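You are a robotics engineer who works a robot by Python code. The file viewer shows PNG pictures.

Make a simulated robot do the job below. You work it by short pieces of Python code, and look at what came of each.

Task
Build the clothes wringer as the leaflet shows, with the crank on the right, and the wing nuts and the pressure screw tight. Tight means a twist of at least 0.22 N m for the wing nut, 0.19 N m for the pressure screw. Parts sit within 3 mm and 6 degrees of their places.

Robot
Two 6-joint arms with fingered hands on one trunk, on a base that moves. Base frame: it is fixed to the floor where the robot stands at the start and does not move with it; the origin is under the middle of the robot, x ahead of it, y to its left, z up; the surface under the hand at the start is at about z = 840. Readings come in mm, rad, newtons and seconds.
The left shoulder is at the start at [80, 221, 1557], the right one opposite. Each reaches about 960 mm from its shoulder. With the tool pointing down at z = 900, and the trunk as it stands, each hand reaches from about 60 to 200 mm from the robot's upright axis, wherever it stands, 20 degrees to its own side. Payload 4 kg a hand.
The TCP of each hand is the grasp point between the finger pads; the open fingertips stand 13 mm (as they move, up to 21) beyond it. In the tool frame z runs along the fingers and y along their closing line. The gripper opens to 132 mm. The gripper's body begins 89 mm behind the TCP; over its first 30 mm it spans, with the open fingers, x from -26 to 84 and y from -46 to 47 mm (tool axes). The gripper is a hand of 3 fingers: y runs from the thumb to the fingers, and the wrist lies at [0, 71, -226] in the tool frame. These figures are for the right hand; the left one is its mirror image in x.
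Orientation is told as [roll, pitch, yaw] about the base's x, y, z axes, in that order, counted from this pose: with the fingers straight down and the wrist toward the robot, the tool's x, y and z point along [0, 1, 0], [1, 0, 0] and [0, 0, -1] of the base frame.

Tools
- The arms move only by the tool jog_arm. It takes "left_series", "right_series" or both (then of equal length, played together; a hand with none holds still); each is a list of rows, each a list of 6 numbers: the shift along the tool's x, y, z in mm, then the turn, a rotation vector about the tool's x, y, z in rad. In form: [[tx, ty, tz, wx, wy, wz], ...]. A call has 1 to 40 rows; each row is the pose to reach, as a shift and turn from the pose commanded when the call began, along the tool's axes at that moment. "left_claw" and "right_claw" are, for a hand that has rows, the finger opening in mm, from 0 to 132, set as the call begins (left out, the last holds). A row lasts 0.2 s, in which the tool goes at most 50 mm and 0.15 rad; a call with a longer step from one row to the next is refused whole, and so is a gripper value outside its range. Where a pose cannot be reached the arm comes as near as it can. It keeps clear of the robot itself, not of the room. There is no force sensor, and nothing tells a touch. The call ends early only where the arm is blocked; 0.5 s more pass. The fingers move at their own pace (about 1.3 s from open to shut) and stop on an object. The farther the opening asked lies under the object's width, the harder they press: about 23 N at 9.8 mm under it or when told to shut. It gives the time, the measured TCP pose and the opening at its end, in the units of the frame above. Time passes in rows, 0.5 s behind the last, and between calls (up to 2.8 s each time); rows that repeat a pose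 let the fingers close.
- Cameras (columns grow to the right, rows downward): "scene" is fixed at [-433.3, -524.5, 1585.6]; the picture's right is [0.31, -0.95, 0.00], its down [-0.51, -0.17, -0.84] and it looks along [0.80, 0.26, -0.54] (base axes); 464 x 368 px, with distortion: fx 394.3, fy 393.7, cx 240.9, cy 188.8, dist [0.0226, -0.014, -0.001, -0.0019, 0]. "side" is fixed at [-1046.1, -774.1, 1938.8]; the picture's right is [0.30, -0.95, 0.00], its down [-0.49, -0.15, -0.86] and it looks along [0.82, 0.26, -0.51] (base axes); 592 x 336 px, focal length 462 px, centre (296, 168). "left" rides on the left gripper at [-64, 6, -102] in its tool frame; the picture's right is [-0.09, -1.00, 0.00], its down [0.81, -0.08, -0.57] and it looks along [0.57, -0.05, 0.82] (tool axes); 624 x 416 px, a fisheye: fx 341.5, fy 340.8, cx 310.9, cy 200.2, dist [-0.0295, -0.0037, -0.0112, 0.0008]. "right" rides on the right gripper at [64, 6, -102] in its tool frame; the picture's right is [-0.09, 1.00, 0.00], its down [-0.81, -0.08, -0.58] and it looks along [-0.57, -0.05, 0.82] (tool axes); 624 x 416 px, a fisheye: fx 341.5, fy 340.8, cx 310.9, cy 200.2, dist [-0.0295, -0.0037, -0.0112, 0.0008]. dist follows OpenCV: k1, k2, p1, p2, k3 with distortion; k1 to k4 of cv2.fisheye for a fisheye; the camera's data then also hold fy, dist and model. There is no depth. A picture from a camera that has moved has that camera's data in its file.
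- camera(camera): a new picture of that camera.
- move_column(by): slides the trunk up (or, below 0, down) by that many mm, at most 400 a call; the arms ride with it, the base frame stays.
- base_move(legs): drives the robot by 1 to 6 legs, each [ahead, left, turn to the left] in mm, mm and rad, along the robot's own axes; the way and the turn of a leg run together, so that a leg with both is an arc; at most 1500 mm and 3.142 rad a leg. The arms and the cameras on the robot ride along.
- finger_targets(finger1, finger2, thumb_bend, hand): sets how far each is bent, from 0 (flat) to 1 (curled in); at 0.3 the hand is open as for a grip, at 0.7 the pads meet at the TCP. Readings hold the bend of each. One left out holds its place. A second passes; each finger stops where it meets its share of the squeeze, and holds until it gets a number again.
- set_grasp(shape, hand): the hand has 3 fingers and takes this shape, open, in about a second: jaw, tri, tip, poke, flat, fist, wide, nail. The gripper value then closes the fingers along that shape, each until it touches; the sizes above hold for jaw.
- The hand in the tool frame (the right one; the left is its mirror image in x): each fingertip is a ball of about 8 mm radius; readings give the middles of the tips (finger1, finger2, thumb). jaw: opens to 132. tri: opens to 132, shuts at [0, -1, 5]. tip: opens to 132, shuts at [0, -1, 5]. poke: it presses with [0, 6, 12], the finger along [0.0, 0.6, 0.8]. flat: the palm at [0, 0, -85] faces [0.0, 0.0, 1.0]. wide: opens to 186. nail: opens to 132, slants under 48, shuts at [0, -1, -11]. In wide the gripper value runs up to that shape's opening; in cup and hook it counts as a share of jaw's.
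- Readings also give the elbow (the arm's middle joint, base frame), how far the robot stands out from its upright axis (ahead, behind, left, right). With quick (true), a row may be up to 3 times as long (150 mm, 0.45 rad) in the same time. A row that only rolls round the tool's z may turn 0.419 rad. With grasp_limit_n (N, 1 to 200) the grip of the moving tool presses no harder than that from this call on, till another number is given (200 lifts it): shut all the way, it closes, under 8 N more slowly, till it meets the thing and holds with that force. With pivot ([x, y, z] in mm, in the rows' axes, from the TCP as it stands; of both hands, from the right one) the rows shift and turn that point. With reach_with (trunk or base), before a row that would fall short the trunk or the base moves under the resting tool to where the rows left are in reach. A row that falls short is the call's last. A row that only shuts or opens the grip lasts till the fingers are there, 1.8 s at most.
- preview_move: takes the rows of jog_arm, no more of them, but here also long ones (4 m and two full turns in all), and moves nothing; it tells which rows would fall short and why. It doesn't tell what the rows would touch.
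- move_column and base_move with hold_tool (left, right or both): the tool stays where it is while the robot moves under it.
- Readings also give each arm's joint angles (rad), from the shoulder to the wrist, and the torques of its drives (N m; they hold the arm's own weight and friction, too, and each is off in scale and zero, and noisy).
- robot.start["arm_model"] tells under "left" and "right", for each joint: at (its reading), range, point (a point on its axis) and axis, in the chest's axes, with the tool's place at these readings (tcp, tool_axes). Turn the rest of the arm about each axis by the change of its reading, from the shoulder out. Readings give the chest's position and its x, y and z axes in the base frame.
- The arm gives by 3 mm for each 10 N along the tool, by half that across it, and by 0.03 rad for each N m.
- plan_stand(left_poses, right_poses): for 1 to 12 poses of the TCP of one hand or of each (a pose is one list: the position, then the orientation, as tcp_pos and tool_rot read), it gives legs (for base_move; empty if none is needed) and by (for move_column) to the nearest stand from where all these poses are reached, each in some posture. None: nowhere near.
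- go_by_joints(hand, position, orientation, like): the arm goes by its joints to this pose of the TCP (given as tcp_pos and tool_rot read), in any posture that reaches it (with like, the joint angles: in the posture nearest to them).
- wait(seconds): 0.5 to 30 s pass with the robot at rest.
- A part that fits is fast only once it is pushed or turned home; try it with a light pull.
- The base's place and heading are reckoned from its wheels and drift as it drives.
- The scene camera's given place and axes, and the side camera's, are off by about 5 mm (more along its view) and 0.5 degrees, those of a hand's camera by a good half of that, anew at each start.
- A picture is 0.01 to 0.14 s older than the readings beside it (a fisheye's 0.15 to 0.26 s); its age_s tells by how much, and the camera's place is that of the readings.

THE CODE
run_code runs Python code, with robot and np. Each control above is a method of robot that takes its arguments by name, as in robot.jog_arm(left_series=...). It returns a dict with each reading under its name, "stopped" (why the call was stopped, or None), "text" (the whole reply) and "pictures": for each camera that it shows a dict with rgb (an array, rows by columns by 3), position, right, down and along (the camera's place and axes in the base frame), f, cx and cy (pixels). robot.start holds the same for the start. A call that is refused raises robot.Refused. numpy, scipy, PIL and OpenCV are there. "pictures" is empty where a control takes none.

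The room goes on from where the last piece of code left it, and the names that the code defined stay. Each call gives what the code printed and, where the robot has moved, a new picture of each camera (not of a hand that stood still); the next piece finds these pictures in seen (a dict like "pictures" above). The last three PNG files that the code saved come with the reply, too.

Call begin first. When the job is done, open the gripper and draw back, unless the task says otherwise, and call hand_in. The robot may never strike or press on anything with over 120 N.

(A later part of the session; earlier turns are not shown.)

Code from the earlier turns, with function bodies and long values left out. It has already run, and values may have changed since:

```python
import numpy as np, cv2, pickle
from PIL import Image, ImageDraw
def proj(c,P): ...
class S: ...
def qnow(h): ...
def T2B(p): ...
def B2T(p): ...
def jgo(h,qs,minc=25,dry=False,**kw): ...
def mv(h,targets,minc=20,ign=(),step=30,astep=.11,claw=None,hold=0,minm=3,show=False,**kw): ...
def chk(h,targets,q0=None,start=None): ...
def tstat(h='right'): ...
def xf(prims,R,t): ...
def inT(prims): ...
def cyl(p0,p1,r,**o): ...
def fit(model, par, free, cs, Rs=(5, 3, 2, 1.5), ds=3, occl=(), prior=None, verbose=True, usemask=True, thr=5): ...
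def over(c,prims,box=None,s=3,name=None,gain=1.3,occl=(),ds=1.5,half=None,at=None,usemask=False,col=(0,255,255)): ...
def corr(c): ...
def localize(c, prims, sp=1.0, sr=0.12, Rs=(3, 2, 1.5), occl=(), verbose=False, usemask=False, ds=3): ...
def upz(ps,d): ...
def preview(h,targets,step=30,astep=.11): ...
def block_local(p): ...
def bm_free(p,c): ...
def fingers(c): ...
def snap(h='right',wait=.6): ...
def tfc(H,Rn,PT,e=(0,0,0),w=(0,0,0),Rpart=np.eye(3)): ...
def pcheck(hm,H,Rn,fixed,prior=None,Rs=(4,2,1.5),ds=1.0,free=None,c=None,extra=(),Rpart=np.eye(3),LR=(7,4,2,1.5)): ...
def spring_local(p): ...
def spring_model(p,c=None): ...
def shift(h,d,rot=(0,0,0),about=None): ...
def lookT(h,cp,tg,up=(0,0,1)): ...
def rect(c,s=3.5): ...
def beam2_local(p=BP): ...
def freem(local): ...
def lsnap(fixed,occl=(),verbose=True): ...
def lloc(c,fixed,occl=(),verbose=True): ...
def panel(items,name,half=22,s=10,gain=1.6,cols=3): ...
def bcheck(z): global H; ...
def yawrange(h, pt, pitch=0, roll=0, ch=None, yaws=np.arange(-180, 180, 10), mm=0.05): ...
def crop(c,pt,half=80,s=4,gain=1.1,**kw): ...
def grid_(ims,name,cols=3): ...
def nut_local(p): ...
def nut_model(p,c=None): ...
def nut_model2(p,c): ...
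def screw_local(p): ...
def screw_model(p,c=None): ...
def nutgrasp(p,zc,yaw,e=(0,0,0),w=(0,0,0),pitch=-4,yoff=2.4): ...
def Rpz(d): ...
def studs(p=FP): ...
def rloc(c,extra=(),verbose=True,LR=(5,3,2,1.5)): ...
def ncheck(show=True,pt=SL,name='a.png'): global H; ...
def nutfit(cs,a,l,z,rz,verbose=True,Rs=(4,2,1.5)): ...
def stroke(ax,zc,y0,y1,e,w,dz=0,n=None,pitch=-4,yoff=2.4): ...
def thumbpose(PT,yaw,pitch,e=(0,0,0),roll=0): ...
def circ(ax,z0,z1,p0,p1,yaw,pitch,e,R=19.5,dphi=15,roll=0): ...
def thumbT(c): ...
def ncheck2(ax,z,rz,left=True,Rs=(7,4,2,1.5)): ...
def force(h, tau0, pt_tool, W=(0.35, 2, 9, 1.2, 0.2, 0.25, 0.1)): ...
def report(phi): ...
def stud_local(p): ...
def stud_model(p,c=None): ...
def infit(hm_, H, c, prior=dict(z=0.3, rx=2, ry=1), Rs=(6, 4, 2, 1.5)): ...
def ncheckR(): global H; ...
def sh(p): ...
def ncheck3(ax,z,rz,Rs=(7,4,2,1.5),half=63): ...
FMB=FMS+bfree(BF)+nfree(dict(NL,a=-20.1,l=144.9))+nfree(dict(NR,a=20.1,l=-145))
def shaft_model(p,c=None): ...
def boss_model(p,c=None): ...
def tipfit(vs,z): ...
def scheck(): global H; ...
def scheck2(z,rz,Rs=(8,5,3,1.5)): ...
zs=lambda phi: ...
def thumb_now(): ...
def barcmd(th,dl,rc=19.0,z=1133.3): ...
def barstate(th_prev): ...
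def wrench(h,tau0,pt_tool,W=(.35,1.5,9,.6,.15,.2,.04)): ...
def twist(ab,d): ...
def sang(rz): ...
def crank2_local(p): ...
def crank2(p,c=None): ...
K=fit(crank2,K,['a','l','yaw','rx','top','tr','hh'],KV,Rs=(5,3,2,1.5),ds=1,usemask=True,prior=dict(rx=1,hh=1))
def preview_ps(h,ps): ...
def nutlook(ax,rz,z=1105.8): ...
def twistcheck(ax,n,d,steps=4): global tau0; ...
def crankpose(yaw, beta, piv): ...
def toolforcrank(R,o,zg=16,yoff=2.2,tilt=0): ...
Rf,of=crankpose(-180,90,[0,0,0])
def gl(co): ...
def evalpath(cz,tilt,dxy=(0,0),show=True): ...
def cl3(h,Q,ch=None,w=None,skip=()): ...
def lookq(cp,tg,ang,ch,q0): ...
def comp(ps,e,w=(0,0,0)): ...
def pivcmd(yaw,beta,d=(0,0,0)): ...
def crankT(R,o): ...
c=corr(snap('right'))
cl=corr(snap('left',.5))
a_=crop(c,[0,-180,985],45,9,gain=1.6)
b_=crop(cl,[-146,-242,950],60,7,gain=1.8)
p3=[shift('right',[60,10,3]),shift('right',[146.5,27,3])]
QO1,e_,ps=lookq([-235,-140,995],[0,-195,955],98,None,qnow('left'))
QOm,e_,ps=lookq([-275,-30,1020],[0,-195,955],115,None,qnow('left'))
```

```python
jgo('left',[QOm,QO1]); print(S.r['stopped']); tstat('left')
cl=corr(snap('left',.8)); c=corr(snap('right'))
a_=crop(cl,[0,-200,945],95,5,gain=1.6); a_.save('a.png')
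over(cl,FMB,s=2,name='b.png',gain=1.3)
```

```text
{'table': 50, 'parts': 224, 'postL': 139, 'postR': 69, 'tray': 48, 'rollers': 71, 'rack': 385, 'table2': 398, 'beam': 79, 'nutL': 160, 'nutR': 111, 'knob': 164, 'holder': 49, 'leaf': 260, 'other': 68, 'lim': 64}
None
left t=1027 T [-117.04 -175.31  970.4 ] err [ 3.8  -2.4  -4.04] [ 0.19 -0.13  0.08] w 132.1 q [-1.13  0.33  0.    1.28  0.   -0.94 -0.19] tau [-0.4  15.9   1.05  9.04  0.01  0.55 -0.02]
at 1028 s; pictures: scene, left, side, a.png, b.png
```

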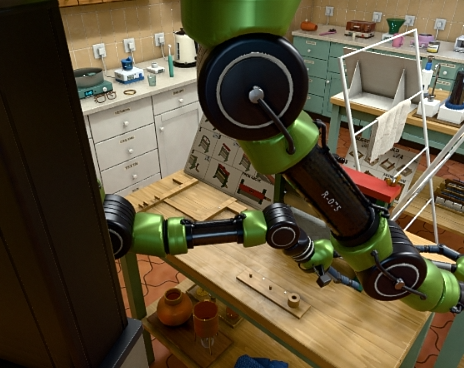

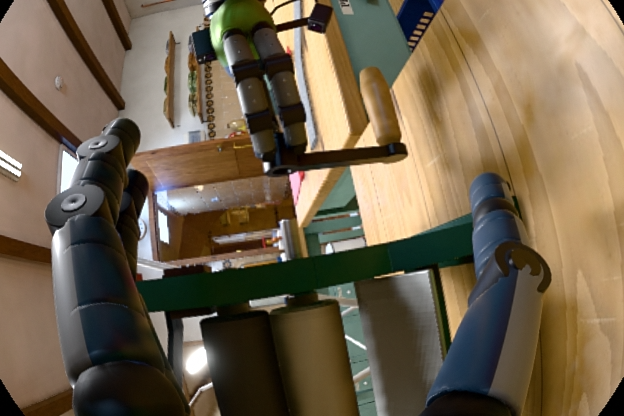

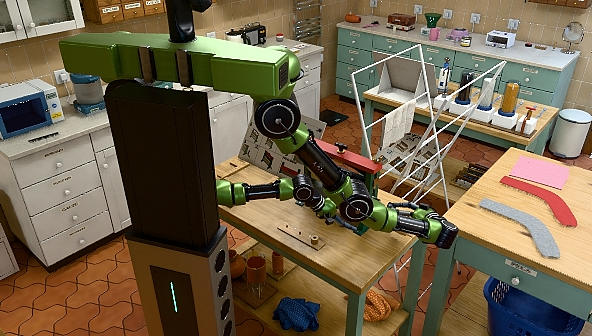

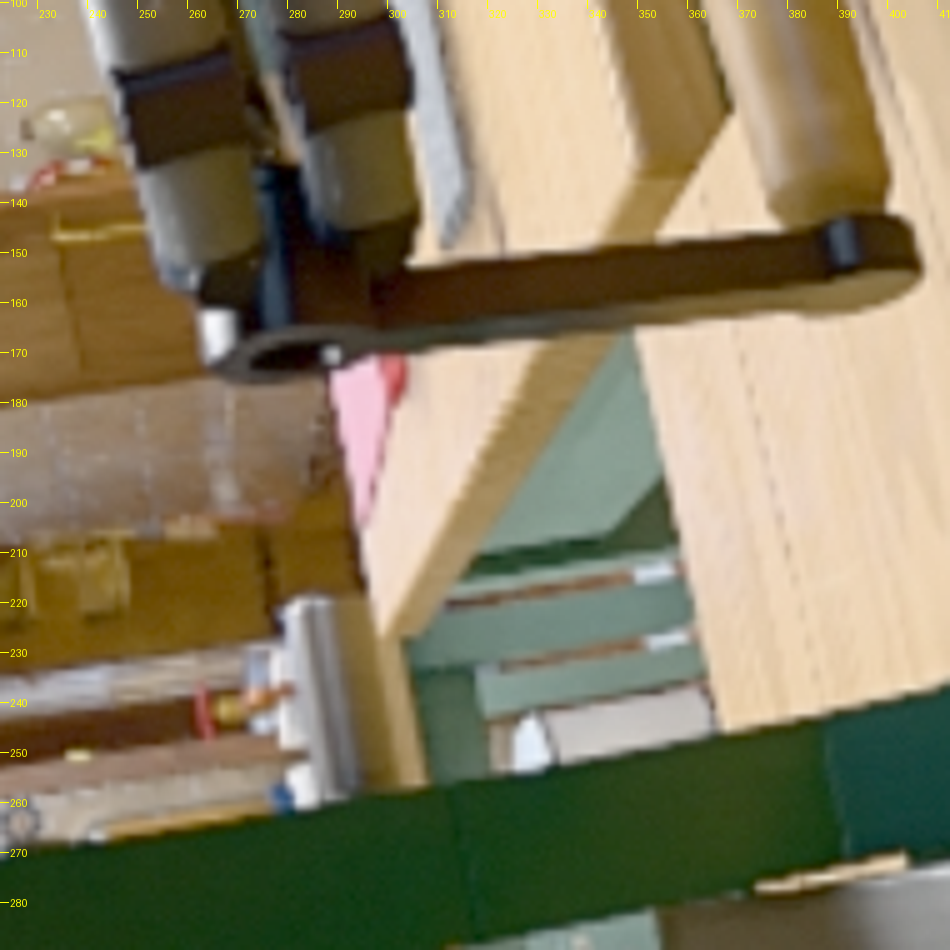

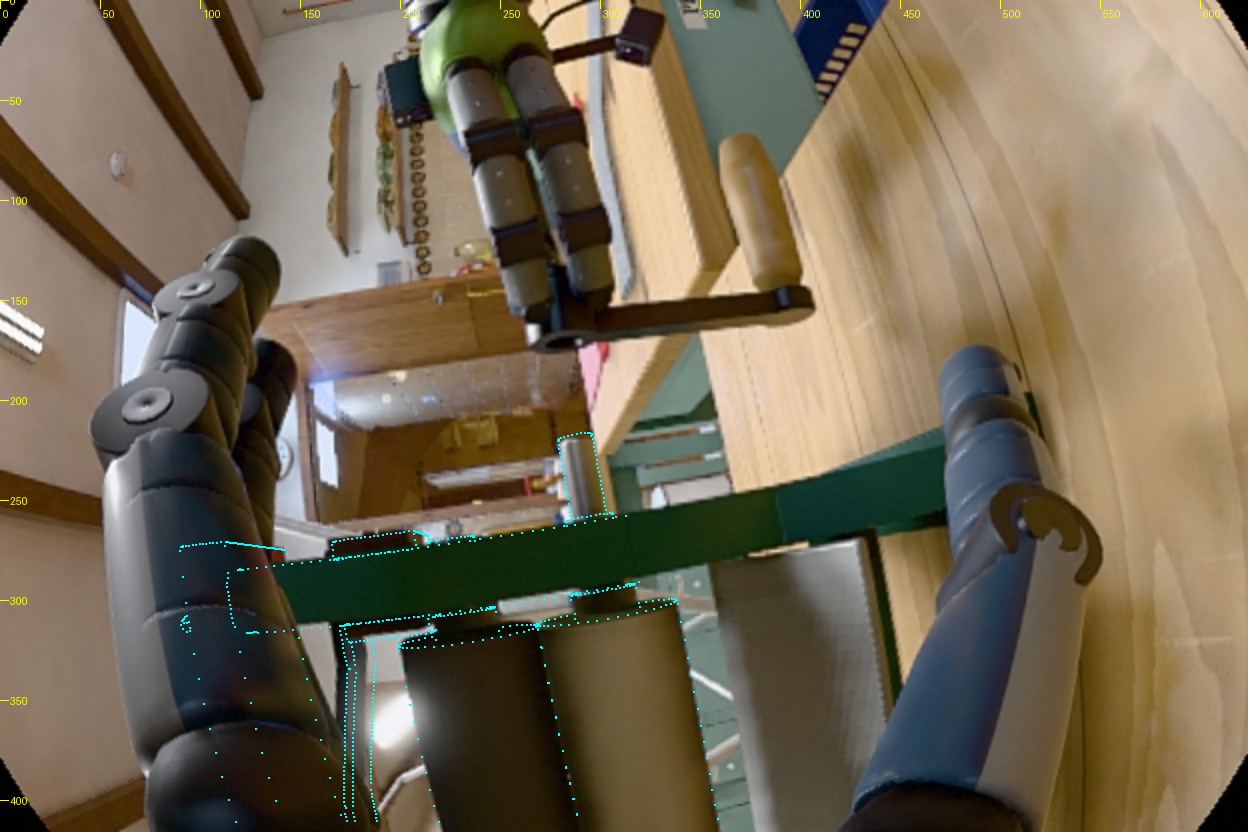

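```python
cl2=lloc(cl,FMB)
c2=localize(c,FMB,sp=1.5,sr=.15,Rs=(5,3,2,1.5),verbose=True,ds=2,occl=fingers(c)+crankT(Rf,[0,-221,968]))
KL=dict(K); KL.update(hr=12.5,hh=25.3,a0=0,a1=9,aw=7.1,nh=True)
CRL=xf(crank2_local(KL),Rf,np.zeros(3)); cfree=freem(CRL)
CP_=dict(a=0.,l=-221.,z=967.,rx=0.,ry=0.,rz=0.)
fg=[(p[0],p[1],p[2],p[3]-1.5,p[4]) for p in fingers(c)]
CP_=fit(cfree,CP_,list(CP_),[cl2,c2],Rs=(8,5,3,2,1.5),ds=1,occl=fg,usemask=False,prior=dict(rz=3))
a_=over(cl2,cfree(CP_)+FMB,box=(240,50,420,280),s=5,gain=1.5,occl=fg); b_=over(c2,cfree(CP_)+FMB,box=(220,0,400,330),s=3.5,gain=1.8,occl=fg)
grid_([a_,b_],'a.png',2)
```

```text
n 489 med 0.39 x=-1.13(0.21) y=1.27(0.23) z=-0.09(0.27) rx=-0.09(0.04) ry=-0.02(0.06) rz=-0.02(0.06)
n 299 med 0.32 x=0.76(0.14) y=0.22(0.22) z=-0.33(0.22) rx=-0.01(0.03) ry=0.02(0.03) rz=-0.03(0.03)
n 414 med 0.34 a=1.25(0.05) l=-221.14(0.06) z=967.71(0.05) rx=0.05(0.06) ry=-2.34(0.07) rz=-1.71(0.13)
at 1028 s; pictures: a.png
```

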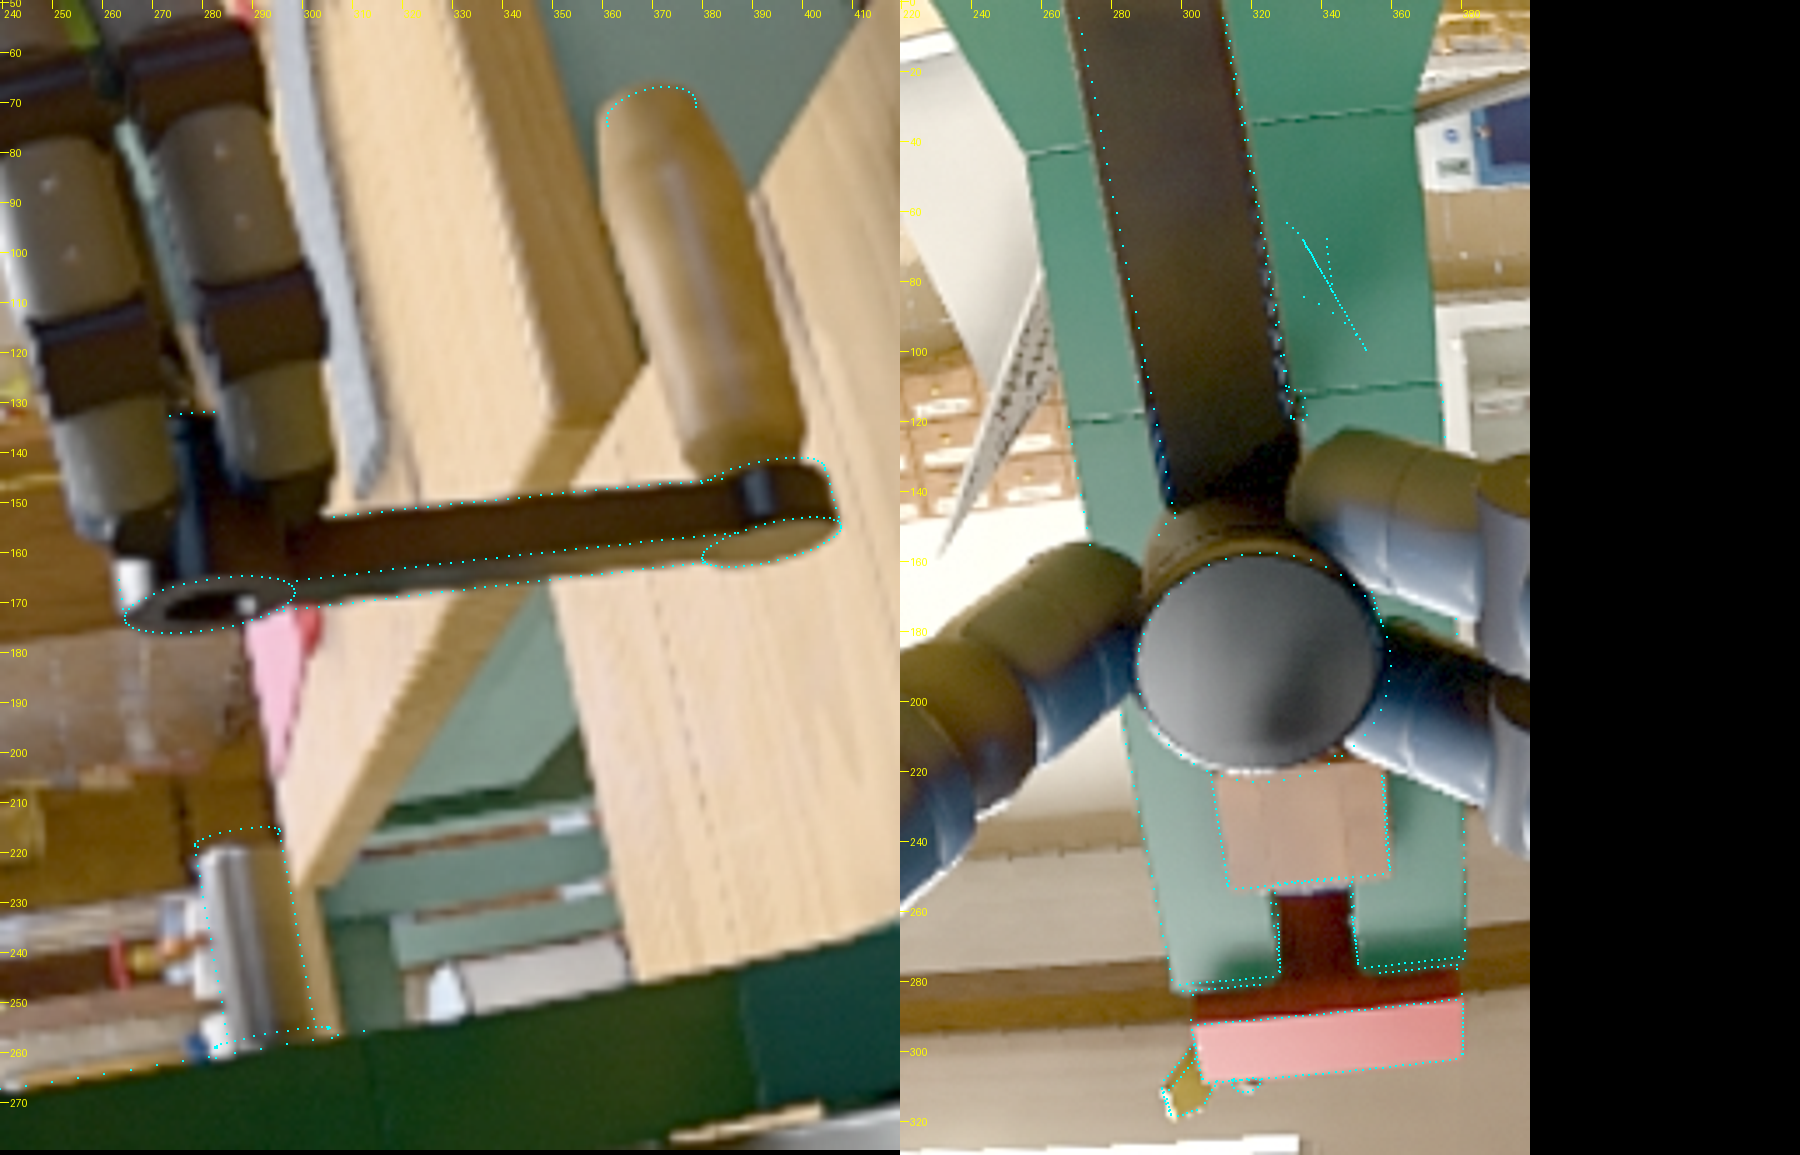

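```python
def ccheck(CP_,show=True,Rs=(6,4,2,1.5),wait=.8,ax=True):
    cl=corr(snap('left',wait)); c=corr(snap('right',.5))
    fg=[(p[0],p[1],p[2],p[3]-1.5,p[4]) for p in fingers(c)]
    cr=cfree(CP_)
    cl2=localize(cl,FMX,sp=2.,sr=.2,Rs=(5,3,2,1.5),verbose=False,ds=2,occl=fingers(cl)+fingers(c)+cr)
    c2=localize(c,FMX,sp=1.5,sr=.15,Rs=(5,3,2,1.5),verbose=False,ds=2,occl=fingers(c)+cr)
    P=fit(cfree,dict(CP_),list(CP_),[cl2,c2],Rs=Rs,ds=1,occl=fg+FMX,usemask=False,prior=dict(rz=3))
    if show:
        u,v=np.round(proj(cl2,T2B([0,-190,955]))[0]).astype(int)
        a_=over(cl2,cfree(P)+FMB,box=(u-55,v-55,u+105,v+110),s=6,gain=1.6,occl=fg); b_=over(c2,cfree(P)+FMB,box=(230,40,400,330),s=3.4,gain=1.8,occl=fg)
        grid_([a_,b_],'a.png',2)
    S.cl2,S.c2=cl2,c2
    return P
print([ (p[0], np.round(B2T(np.array(p[1])),1).tolist(), np.round(B2T(np.array(p[2])),1).tolist(), round(p[3],1)) for p in FMB if p[0]!='poly'][:14])
FMX=[p for p in FMB if not (p[0]!='poly' and min(B2T(np.array(p[1]))[1],B2T(np.array(p[2]))[1])<-180 and B2T(np.array(p[1]))[2]<1000)]
print(len(FMB),len(FMX))
hub=np.array([CP_['a'],CP_['l'],CP_['z']])
t1=shift('right',[0-hub[0],-192-hub[1],969.5-hub[2]],[0,2.3,1.7],hub)
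chk('right',[t1])
mv('right',[t1],ign=('postR','rollers','tray','beam'),step=8)
tstat('right')
CP_=ccheck(dict(a=0.,l=-192.,z=969.5,rx=0.,ry=0.,rz=0.))
```

```text
[('cyl', [-20.6, 144.8, 1088.2], [-20.6, 144.8, 1126.4], 3.5), ('cyl', [20.6, -144.8, 1088.2], [20.6, -144.8, 1126.4], 3.5), ('cyl', [-0.0, -124.7, 1017.3], [-0.0, 123.3, 1017.3], 23.9), ('cyl', [-0.0, -133.2, 1017.3], [0.0, 131.8, 1017.3], 11.0), ('cyl', [-0.0, -158.0, 1017.3], [0.0, 156.6, 1017.3], 8), ('cyl', [-0.0, -125.0, 969.5], [-0.0, 123.0, 969.5], 23.9), ('cyl', [-0.0, -133.1, 969.5], [0.0, 131.1, 969.5], 11.1), ('cyl', [-0.0, -158.2, 969.5], [-0.0, 156.2, 969.5], 8), ('cyl', [-0.0, -186.4, 969.5], [-0.0, -158.2, 969.5], 6), ('cyl', [-0.0, 145.0, 1054.0], [-0.0, 145.0, 1055.0], 1.6), ('cyl', [-0.0, -145.0, 1054.0], [-0.0, -145.0, 1055.0], 1.6), ('cyl', [-0.9, 0.8, 1106.2], [-0.9, 0.8, 1114.2], 14.1), ('cyl', [-0.9, 0.8, 1113.2], [-0.9, 0.8, 1114.2], 6.1), ('cyl', [-20.9, 145.8, 1105.2], [-20.9, 145.8, 1106.2], 4.6)]
50 49
[   3.41 -210.85  974.19] [ 1.1   0.47  0.    0.82  1.41 -1.55  2.84] lim 16 rollers 9
right t=1030 T [   2.49 -211.1   969.9 ] err [-0.92 -0.25 -4.29] [ 0.23 -0.06 -0.22] w 17.0 q [ 1.1   0.48  0.    0.8   1.41 -1.55  2.81] tau [ 1.98 18.25  2.19  9.43  2.1  -0.44  0.44]
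n 379 med 0.36 a=-0.35(0.07) l=-192.74(0.07) z=969.24(0.05) rx=0.13(0.06) ry=-0.76(0.08) rz=-0.82(0.17)
at 1031 s; pictures: scene, right, side, a.png
```

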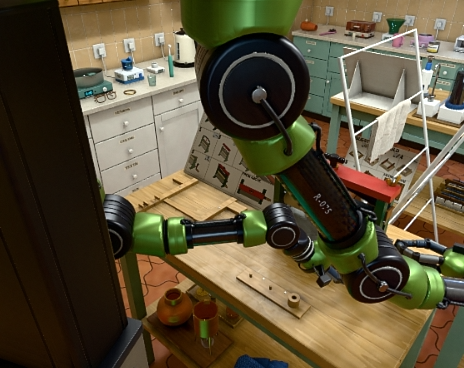

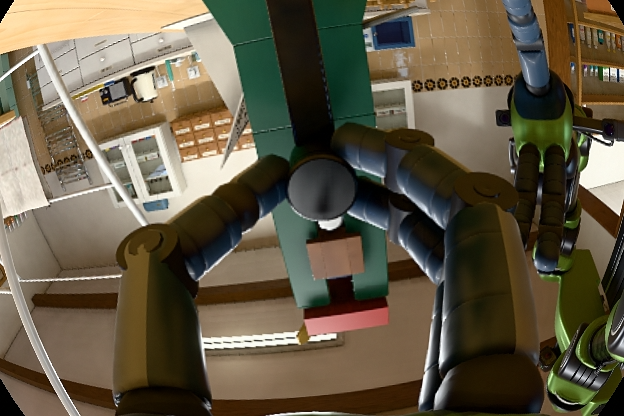

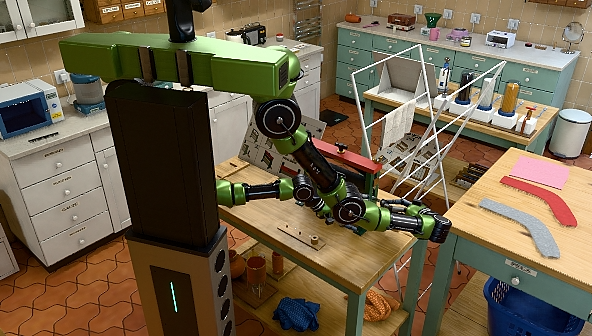

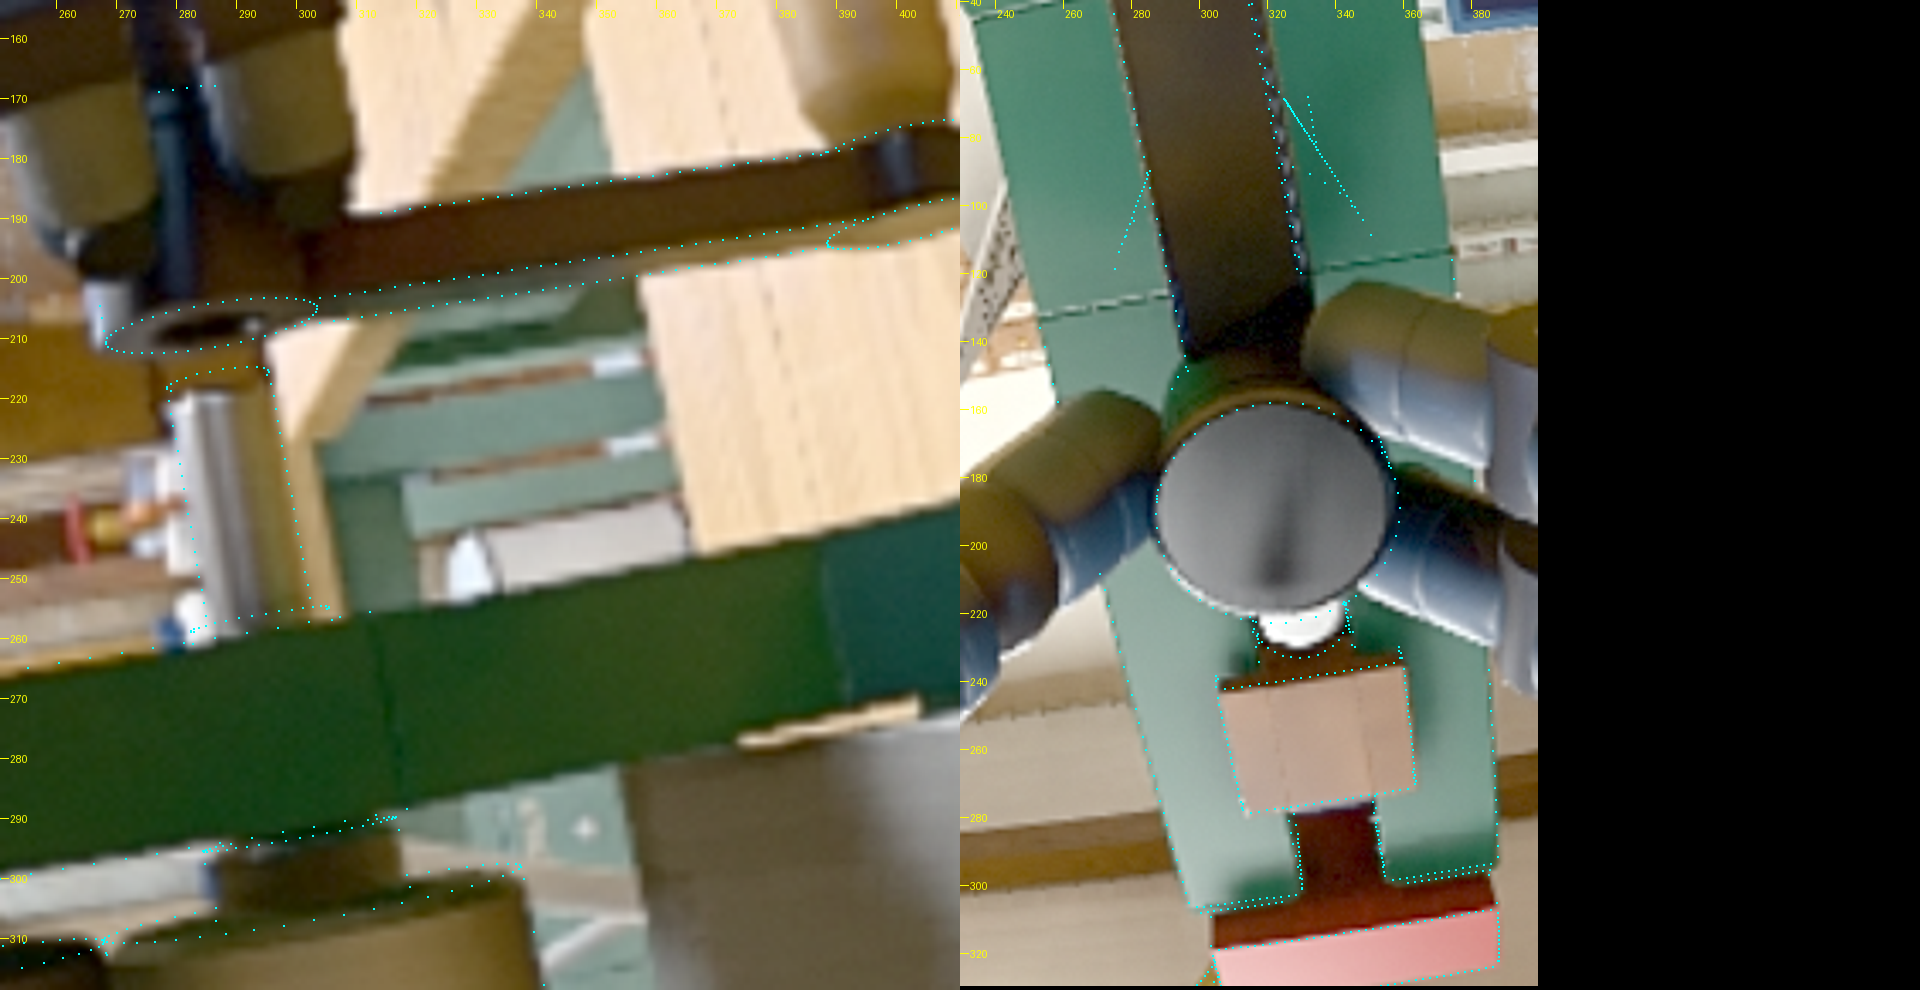

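```python
tau0=np.array(S.r['right_joint torques']); IG2=('postR','rollers','tray','beam')
hub=np.array([CP_['a'],CP_['l'],CP_['z']])
def fstat():
    tstat('right'); print('   F',np.round(force('right',tau0,np.array([0,0,15.])),1),S.r['right_fingertips'],S.r['stopped'])
mv('right',[shift('right',[.3,4,.2],[0,.6,.5],hub)],ign=IG2,step=2,minm=1); fstat()
tau0=np.array(S.r['right_joint torques'])
mv('right',[shift('right',[0,5,0])],ign=IG2,step=1.5,minm=1); fstat()
mv('right',[shift('right',[0,4,0])],ign=IG2,step=1.5,minm=1); fstat()
CP_=ccheck(dict(a=0.,l=-180.,z=969.5,rx=0.,ry=0.,rz=0.))
```

```text
right t=1032 T [   3.38 -207.12  969.8 ] err [-0.54 -0.31 -4.55] [ 0.1 -0.2 -0.2] w 17.0 q [ 1.1   0.48  0.    0.8   1.41 -1.55  2.82] tau [ 2.06 18.98  2.3   9.22  2.04 -0.38  0.39]
   F [-0.2 -0.7  0.2] [[12.6, 16.4, 4.3], [-11.4, 17.9, 4.2], [0.3, -14.7, 4.4]] None
right t=1034 T [   2.98 -203.91  970.1 ] err [-0.94 -2.1  -4.25] [-0.01 -0.21 -0.19] w 17.0 q [ 1.09  0.46  0.    0.83  1.41 -1.55  2.83] tau [ 0.86 17.29  2.2   9.12  2.07 -0.75  0.47]
   F [-0.8  2.8  0.3] [[12.6, 16.4, 4.3], [-11.4, 17.9, 4.2], [0.3, -14.7, 4.4]] None
right t=1034 T [   3.54 -200.18  969.2 ] err [-0.38 -2.37 -5.15] [-0.01 -0.26 -0.36] w 17.2 q [ 1.09  0.45  0.    0.85  1.41 -1.54  2.84] tau [-1.95 15.58  2.33  8.9   2.25 -1.5   0.72]
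   F [-1.9  9.   1.6] [[12.6, 16.4, 4.3], [-11.4, 17.9, 4.2], [0.3, -14.7, 4.4]] None
n 395 med 0.45 a=1.49(0.06) l=-181.02(0.07) z=969.06(0.06) rx=-3.25(0.06) ry=-0.15(0.07) rz=-4.92(0.16)
at 1036 s; pictures: scene, right, side, a.png
```

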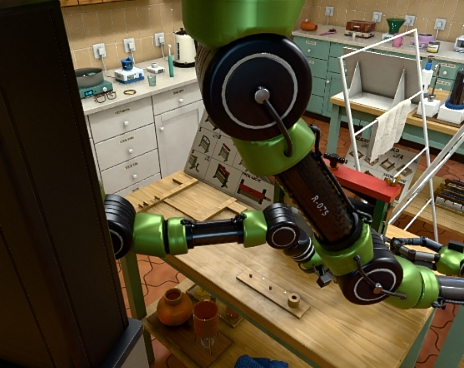

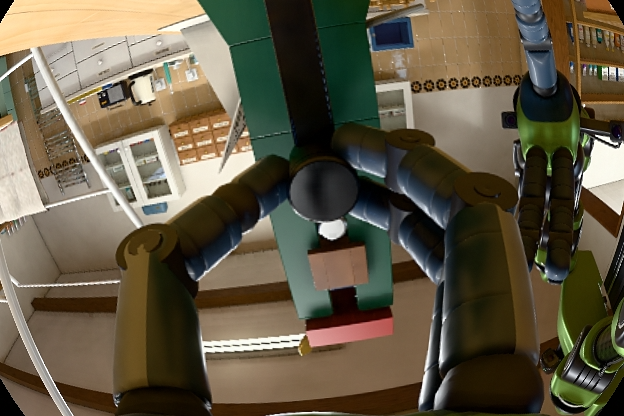

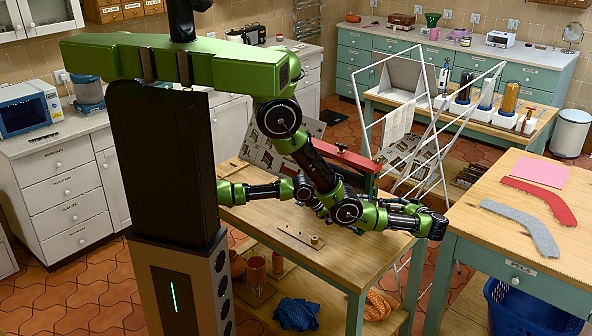

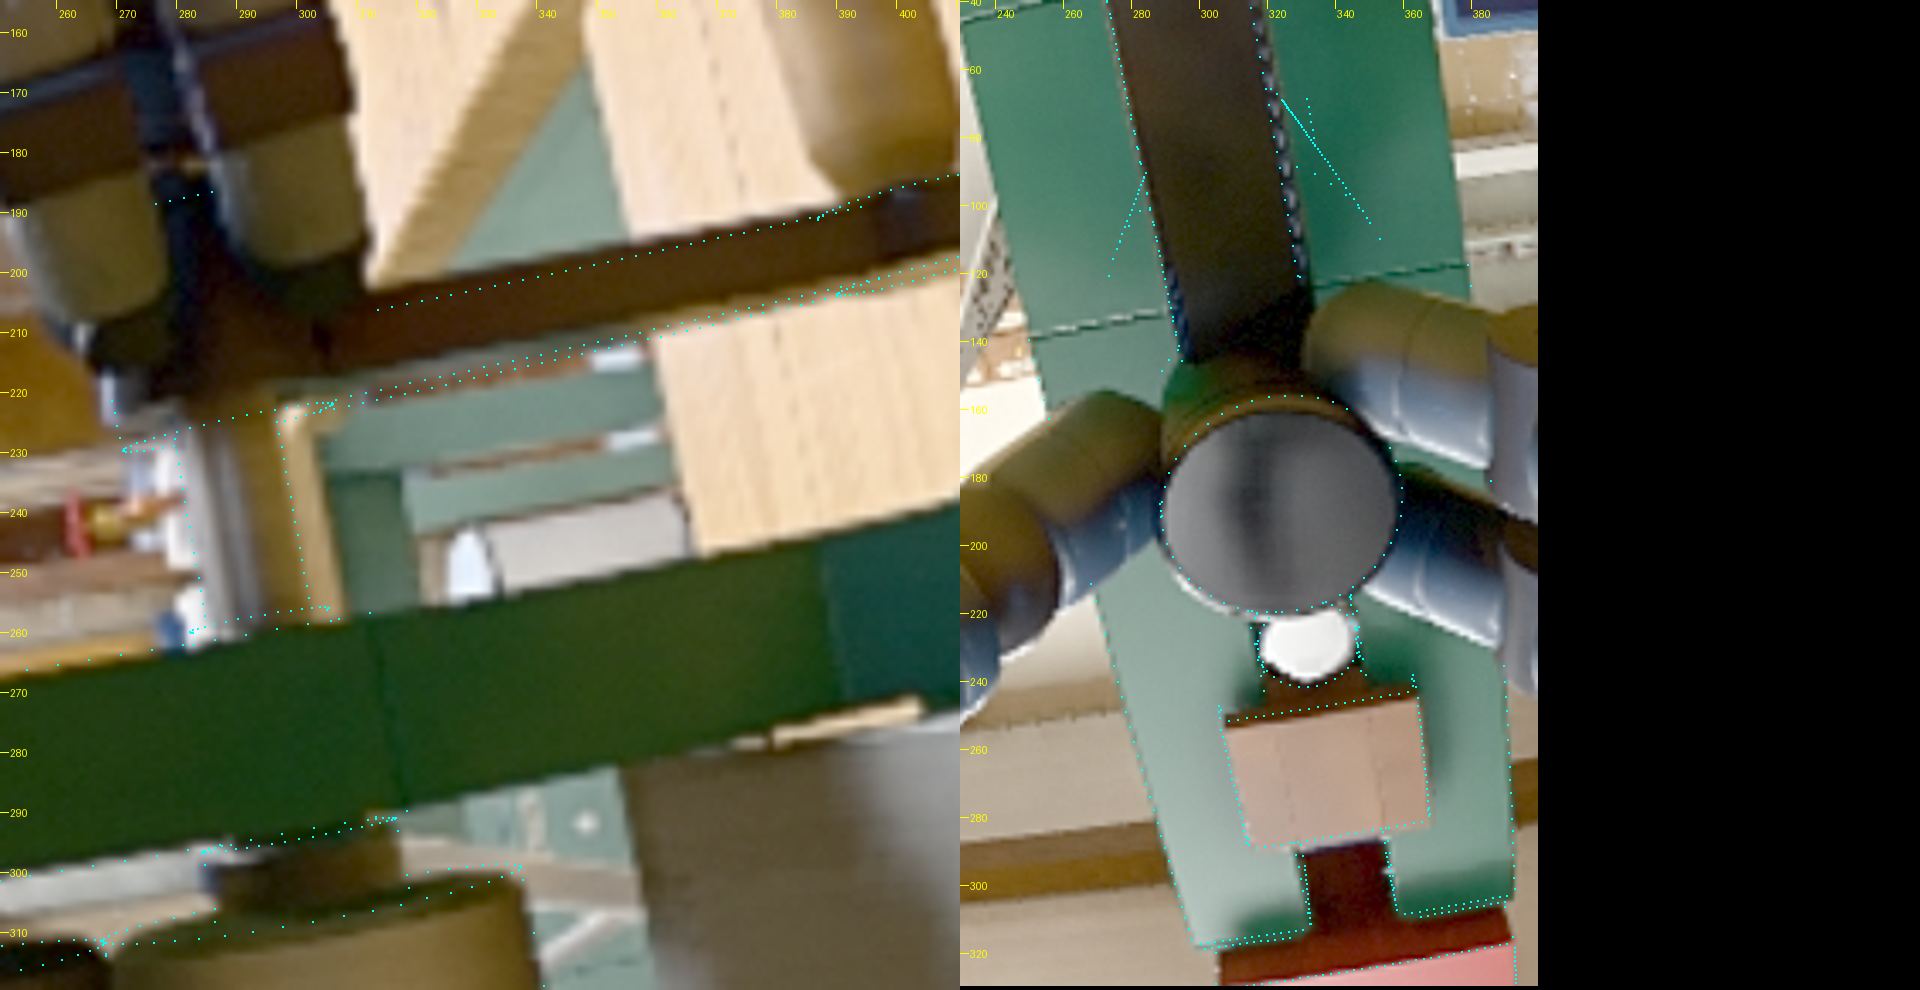

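```python
P=dict(a=0.,l=-183.7,z=969.3,rx=-1.,ry=0.,rz=0.)
fg=[(p[0],p[1],p[2],p[3]-1.5,p[4]) for p in fingers(S.c2)]
P=fit(cfree,P,list(P),[S.cl2,S.c2],Rs=(2.5,2,1.5),ds=1,occl=fg+FMB,usemask=False,prior=dict(rz=1.5))
a_=crop(S.cl2,[0,-183,969],32,14,gain=2.0)
u,v=np.round(proj(S.cl2,T2B([0,-183,969]))[0]).astype(int)
b_=over(S.cl2,cfree(P),box=(u-32,v-32,u+32,v+32),s=14,gain=2.0,occl=fg)
grid_([a_,b_],'a.png',2)
over(S.cl2,cfree(P),box=(u-45,v-125,u+135,v+25),s=6,gain=1.5,occl=fg,name='b.png')
def wroll(p,c=None):
    Y=lambda y:[0,y+p['l'],p['z']]
    return inT([cyl(Y(-124),Y(124),23.9),cyl(Y(-132.1),Y(132.1),11.05)])
for cc_ in (cl2,S.cl2):
    fit(wroll,dict(l=0.,z=969.5),['l'],[cc_],Rs=(4,2,1.5),ds=1,occl=fingers(cc_)+[p for p in FMB if p[0]=='poly'],usemask=False)
    fit(wroll,dict(l=0.,z=1017.3),['l'],[cc_],Rs=(4,2,1.5),ds=1,occl=fingers(cc_)+[p for p in FMB if p[0]=='poly'],usemask=False)
```

```text
n 358 med 0.35 a=0.46(0.07) l=-183.49(0.06) z=969.01(0.06) rx=-1.69(0.06) ry=-0.50(0.08) rz=-1.31(0.17)
n 109 med 0.39 l=-0.18(0.07)
n 89 med 0.38 l=-0.86(0.09)
n 111 med 0.46 l=-0.09(0.07)
n 94 med 0.38 l=-0.40(0.09)
at 1036 s; pictures: a.png, b.png
```

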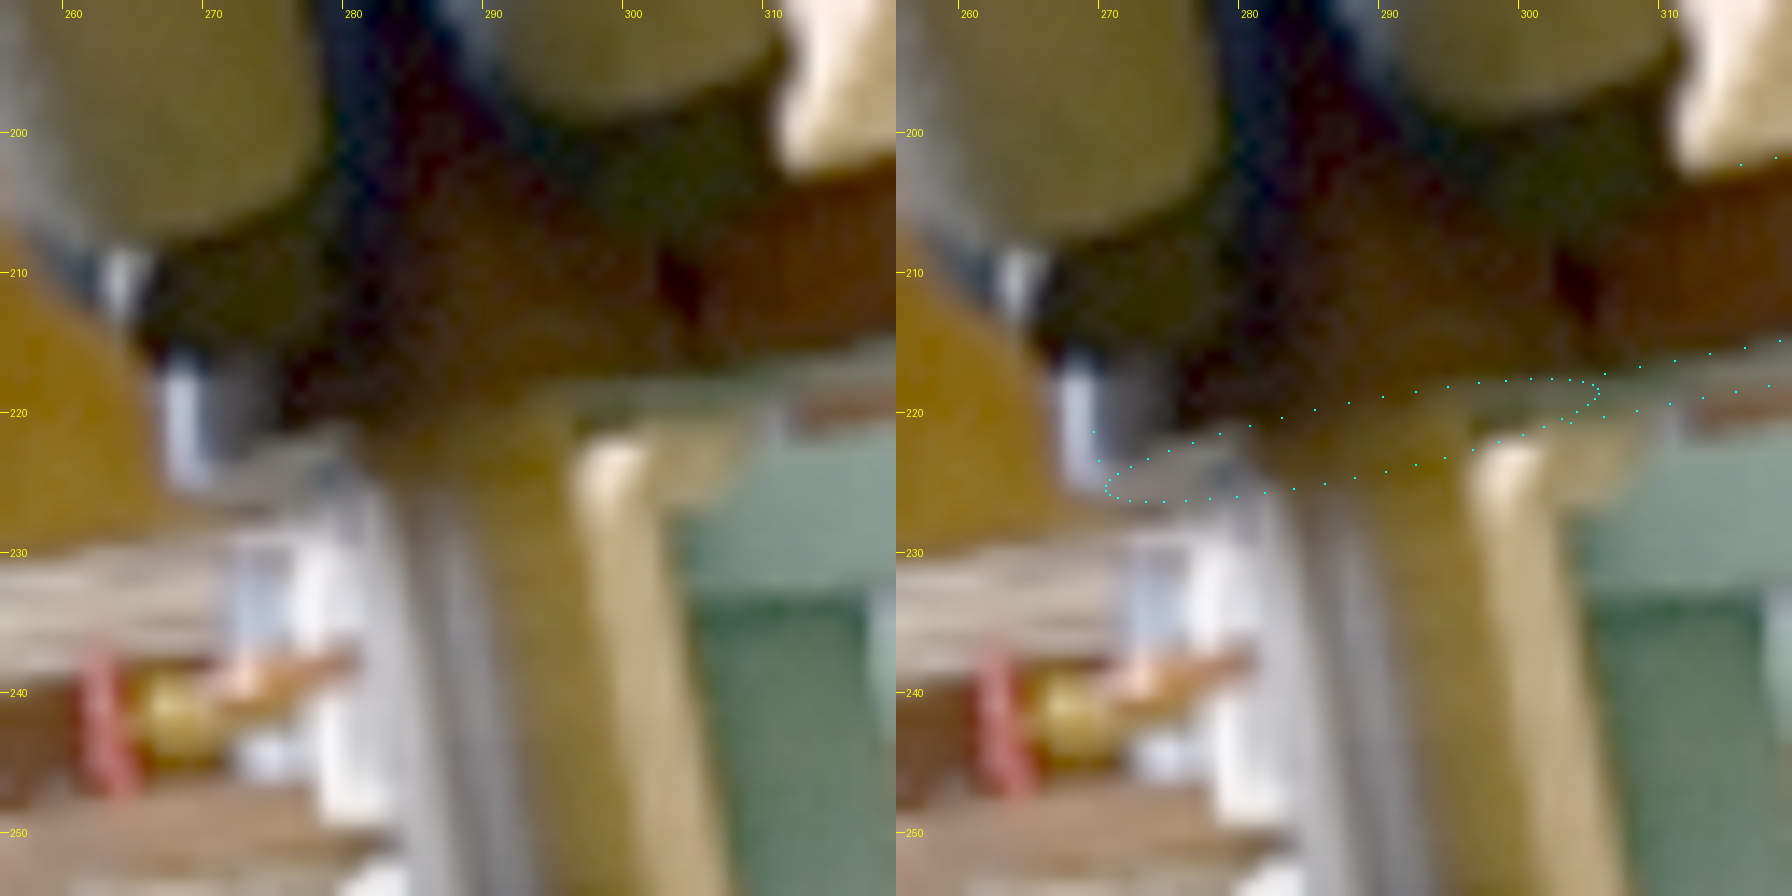

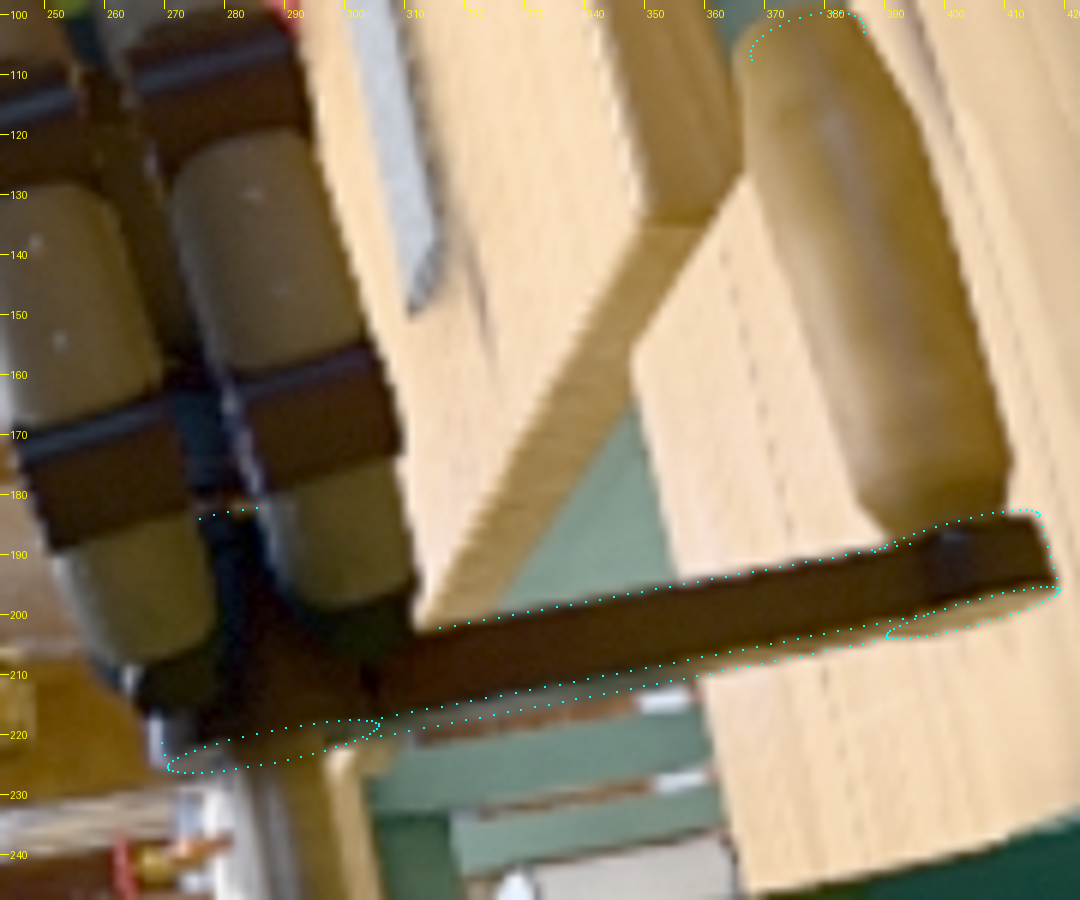

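```python
def ccheck2(P,show=True,wait=.8,inits=(0,)):
    cl=corr(snap('left',wait)); c=corr(snap('right',.5))
    fg=[(p[0],p[1],p[2],p[3]-1.5,p[4]) for p in fingers(c)]
    cr=cfree(P)
    cl2=localize(cl,FMP,sp=2.,sr=.2,Rs=(5,3,2,1.5),verbose=False,ds=2,occl=fingers(cl)+fingers(c)+cr)
    c2=localize(c,FMP,sp=1.5,sr=.15,Rs=(5,3,2,1.5),verbose=False,ds=2,occl=fingers(c)+cr)
    out=[]
    for d in inits:
        Q=dict(P); Q['l']+=d
        out.append(fit(cfree,Q,list(Q),[cl2,c2],Rs=(3,2,1.5),ds=1,occl=fg+FMB,usemask=False,prior=dict(rz=1.5)))
    P=out[0]
    print('roller',end=' '); fit(wroll,dict(l=0.,z=969.5),['l'],[cl2],Rs=(4,2,1.5),ds=1,occl=fingers(cl2)+[p for p in FMB if p[0]=='poly'],usemask=False)
    S.cl2,S.c2=cl2,c2
    if show:
        u,v=np.round(proj(cl2,T2B([0,-180,955]))[0]).astype(int)
        a_=over(cl2,cfree(P)+FMB,box=(u-55,v-60,u+115,v+100),s=6,gain=1.7,occl=fg); b_=over(c2,cfree(P)+FMB,box=(230,60,400,330),s=3.5,gain=1.8,occl=fg)
        grid_([a_,b_],'a.png',2)
    return P
FMP=[p for p in FMB if not (p[0]!='poly' and B2T(np.array(p[1]))[2]<1000)]; print(len(FMP))
mv('right',[shift('right',[-.2,3,.3])],ign=IG2,step=1,minm=1); fstat()
P['l']+=1
P=ccheck2(P,inits=(0,-1.5,2))
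```

```text
46
right t=1036 T [   2.41 -196.31  969.5 ] err [-1.31 -1.5  -5.15] [-0.01 -0.27 -0.25] w 17.6 q [ 1.08  0.44  0.    0.86  1.41 -1.54  2.85] tau [ 0.7  17.35  2.62  9.28  2.35 -1.21  0.73]
   F [-2.1  3.3  2.5] [[12.5, 16.2, 3.9], [-11.4, 17.9, 4.2], [0.3, -14.7, 4.4]] None
n 285 med 0.49 a=0.01(0.09) l=-180.25(0.09) z=968.99(0.07) rx=-1.63(0.07) ry=-0.87(0.08) rz=-0.45(0.25)
n 185 med 0.33 a=-0.00(0.08) l=-184.56(0.20) z=969.31(0.10) rx=-2.14(0.17) ry=-0.67(0.07) rz=-1.02(0.24)
n 316 med 0.39 a=-0.05(0.08) l=-178.91(0.08) z=968.72(0.05) rx=-2.30(0.06) ry=-1.00(0.08) rz=-0.48(0.20)
roller n 111 med 0.4 l=-0.29(0.06)
at 1038 s; pictures: scene, right, side
```

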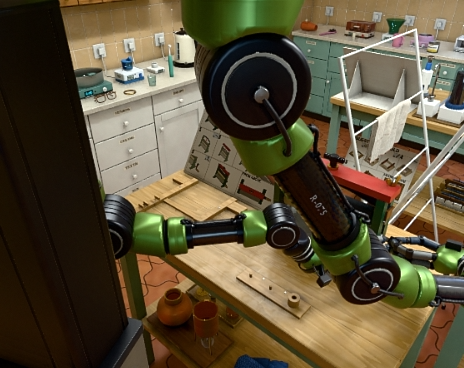

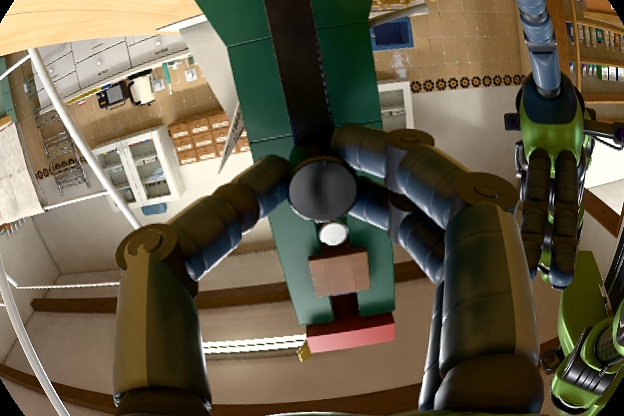

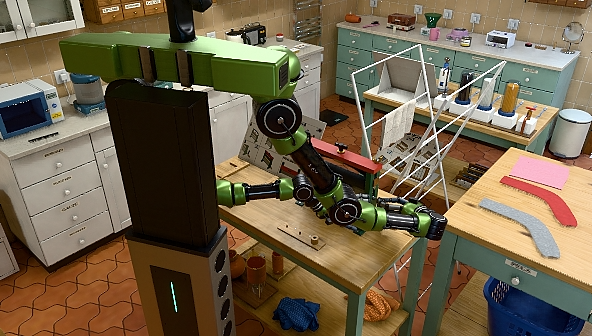

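```python
P=dict(a=0.,l=-179.,z=969.2,rx=-2.,ry=-.8,rz=-.5)
mv('right',[shift('right',[0,3,0],[1.5,.6,0],[0,-182,969.5])],ign=IG2,step=1,astep=.01,minm=1); fstat()
mv('right',[shift('right',[0,3,0])],ign=IG2,step=1,minm=1); fstat()
mv('right',[shift('right',[0,3,0])],ign=IG2,step=1,minm=1); fstat()
P.update(l=-170.5,rx=-.7,ry=0)
P=ccheck2(P,inits=(0,-2,-4))
```

```text
right t=1039 T [   3.41 -192.83  969.4 ] err [-0.36 -0.89 -4.87] [-0.12  0.05 -0.44] w 17.6 q [ 1.07  0.44  0.    0.84  1.42 -1.54  2.86] tau [ 0.47 18.05  2.32  9.09  2.8  -1.5   0.76]
   F [-2.4  3.8  3.9] [[12.5, 16.2, 3.9], [-11.4, 17.9, 4.2], [0.3, -14.7, 4.4]] None
right t=1040 T [   3.3  -191.57  968.8 ] err [-0.47 -2.63 -5.47] [-0.    0.06 -0.45] w 17.4 q [ 1.07  0.44  0.    0.85  1.42 -1.54  2.86] tau [ 0.04 18.    2.35  9.6   3.03 -1.53  1.15]
   F [-2.1  4.7  6. ] [[12.5, 16.2, 3.9], [-11.4, 17.9, 4.2], [0.3, -14.7, 4.4]] None
right t=1041 T [   3.01 -187.12  970.1 ] err [-0.76 -1.18 -4.17] [-0.    0.06 -0.34] w 17.4 q [ 1.07  0.43  0.    0.86  1.43 -1.53  2.86] tau [ 0.44 17.29  2.57  9.32  2.54 -1.05  0.77]
   F [-1.2  3.7  2.9] [[12.5, 16.2, 3.9], [-11.4, 17.9, 4.2], [0.3, -14.7, 4.4]] None
n 395 med 0.38 a=1.59(0.06) l=-169.28(0.06) z=969.01(0.06) rx=-0.59(0.06) ry=0.47(0.07) rz=-4.66(0.14)
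n 306 med 0.45 a=-0.40(0.06) l=-171.49(0.09) z=969.45(0.07) rx=-0.27(0.07) ry=-0.31(0.08) rz=1.10(0.15)
n 190 med 0.32 a=0.26(0.11) l=-173.45(0.11) z=969.76(0.09) rx=-0.68(0.09) ry=0.08(0.09) rz=-1.03(0.31)
roller n 112 med 0.37 l=-0.32(0.06)
at 1042 s; pictures: scene, right, side
```

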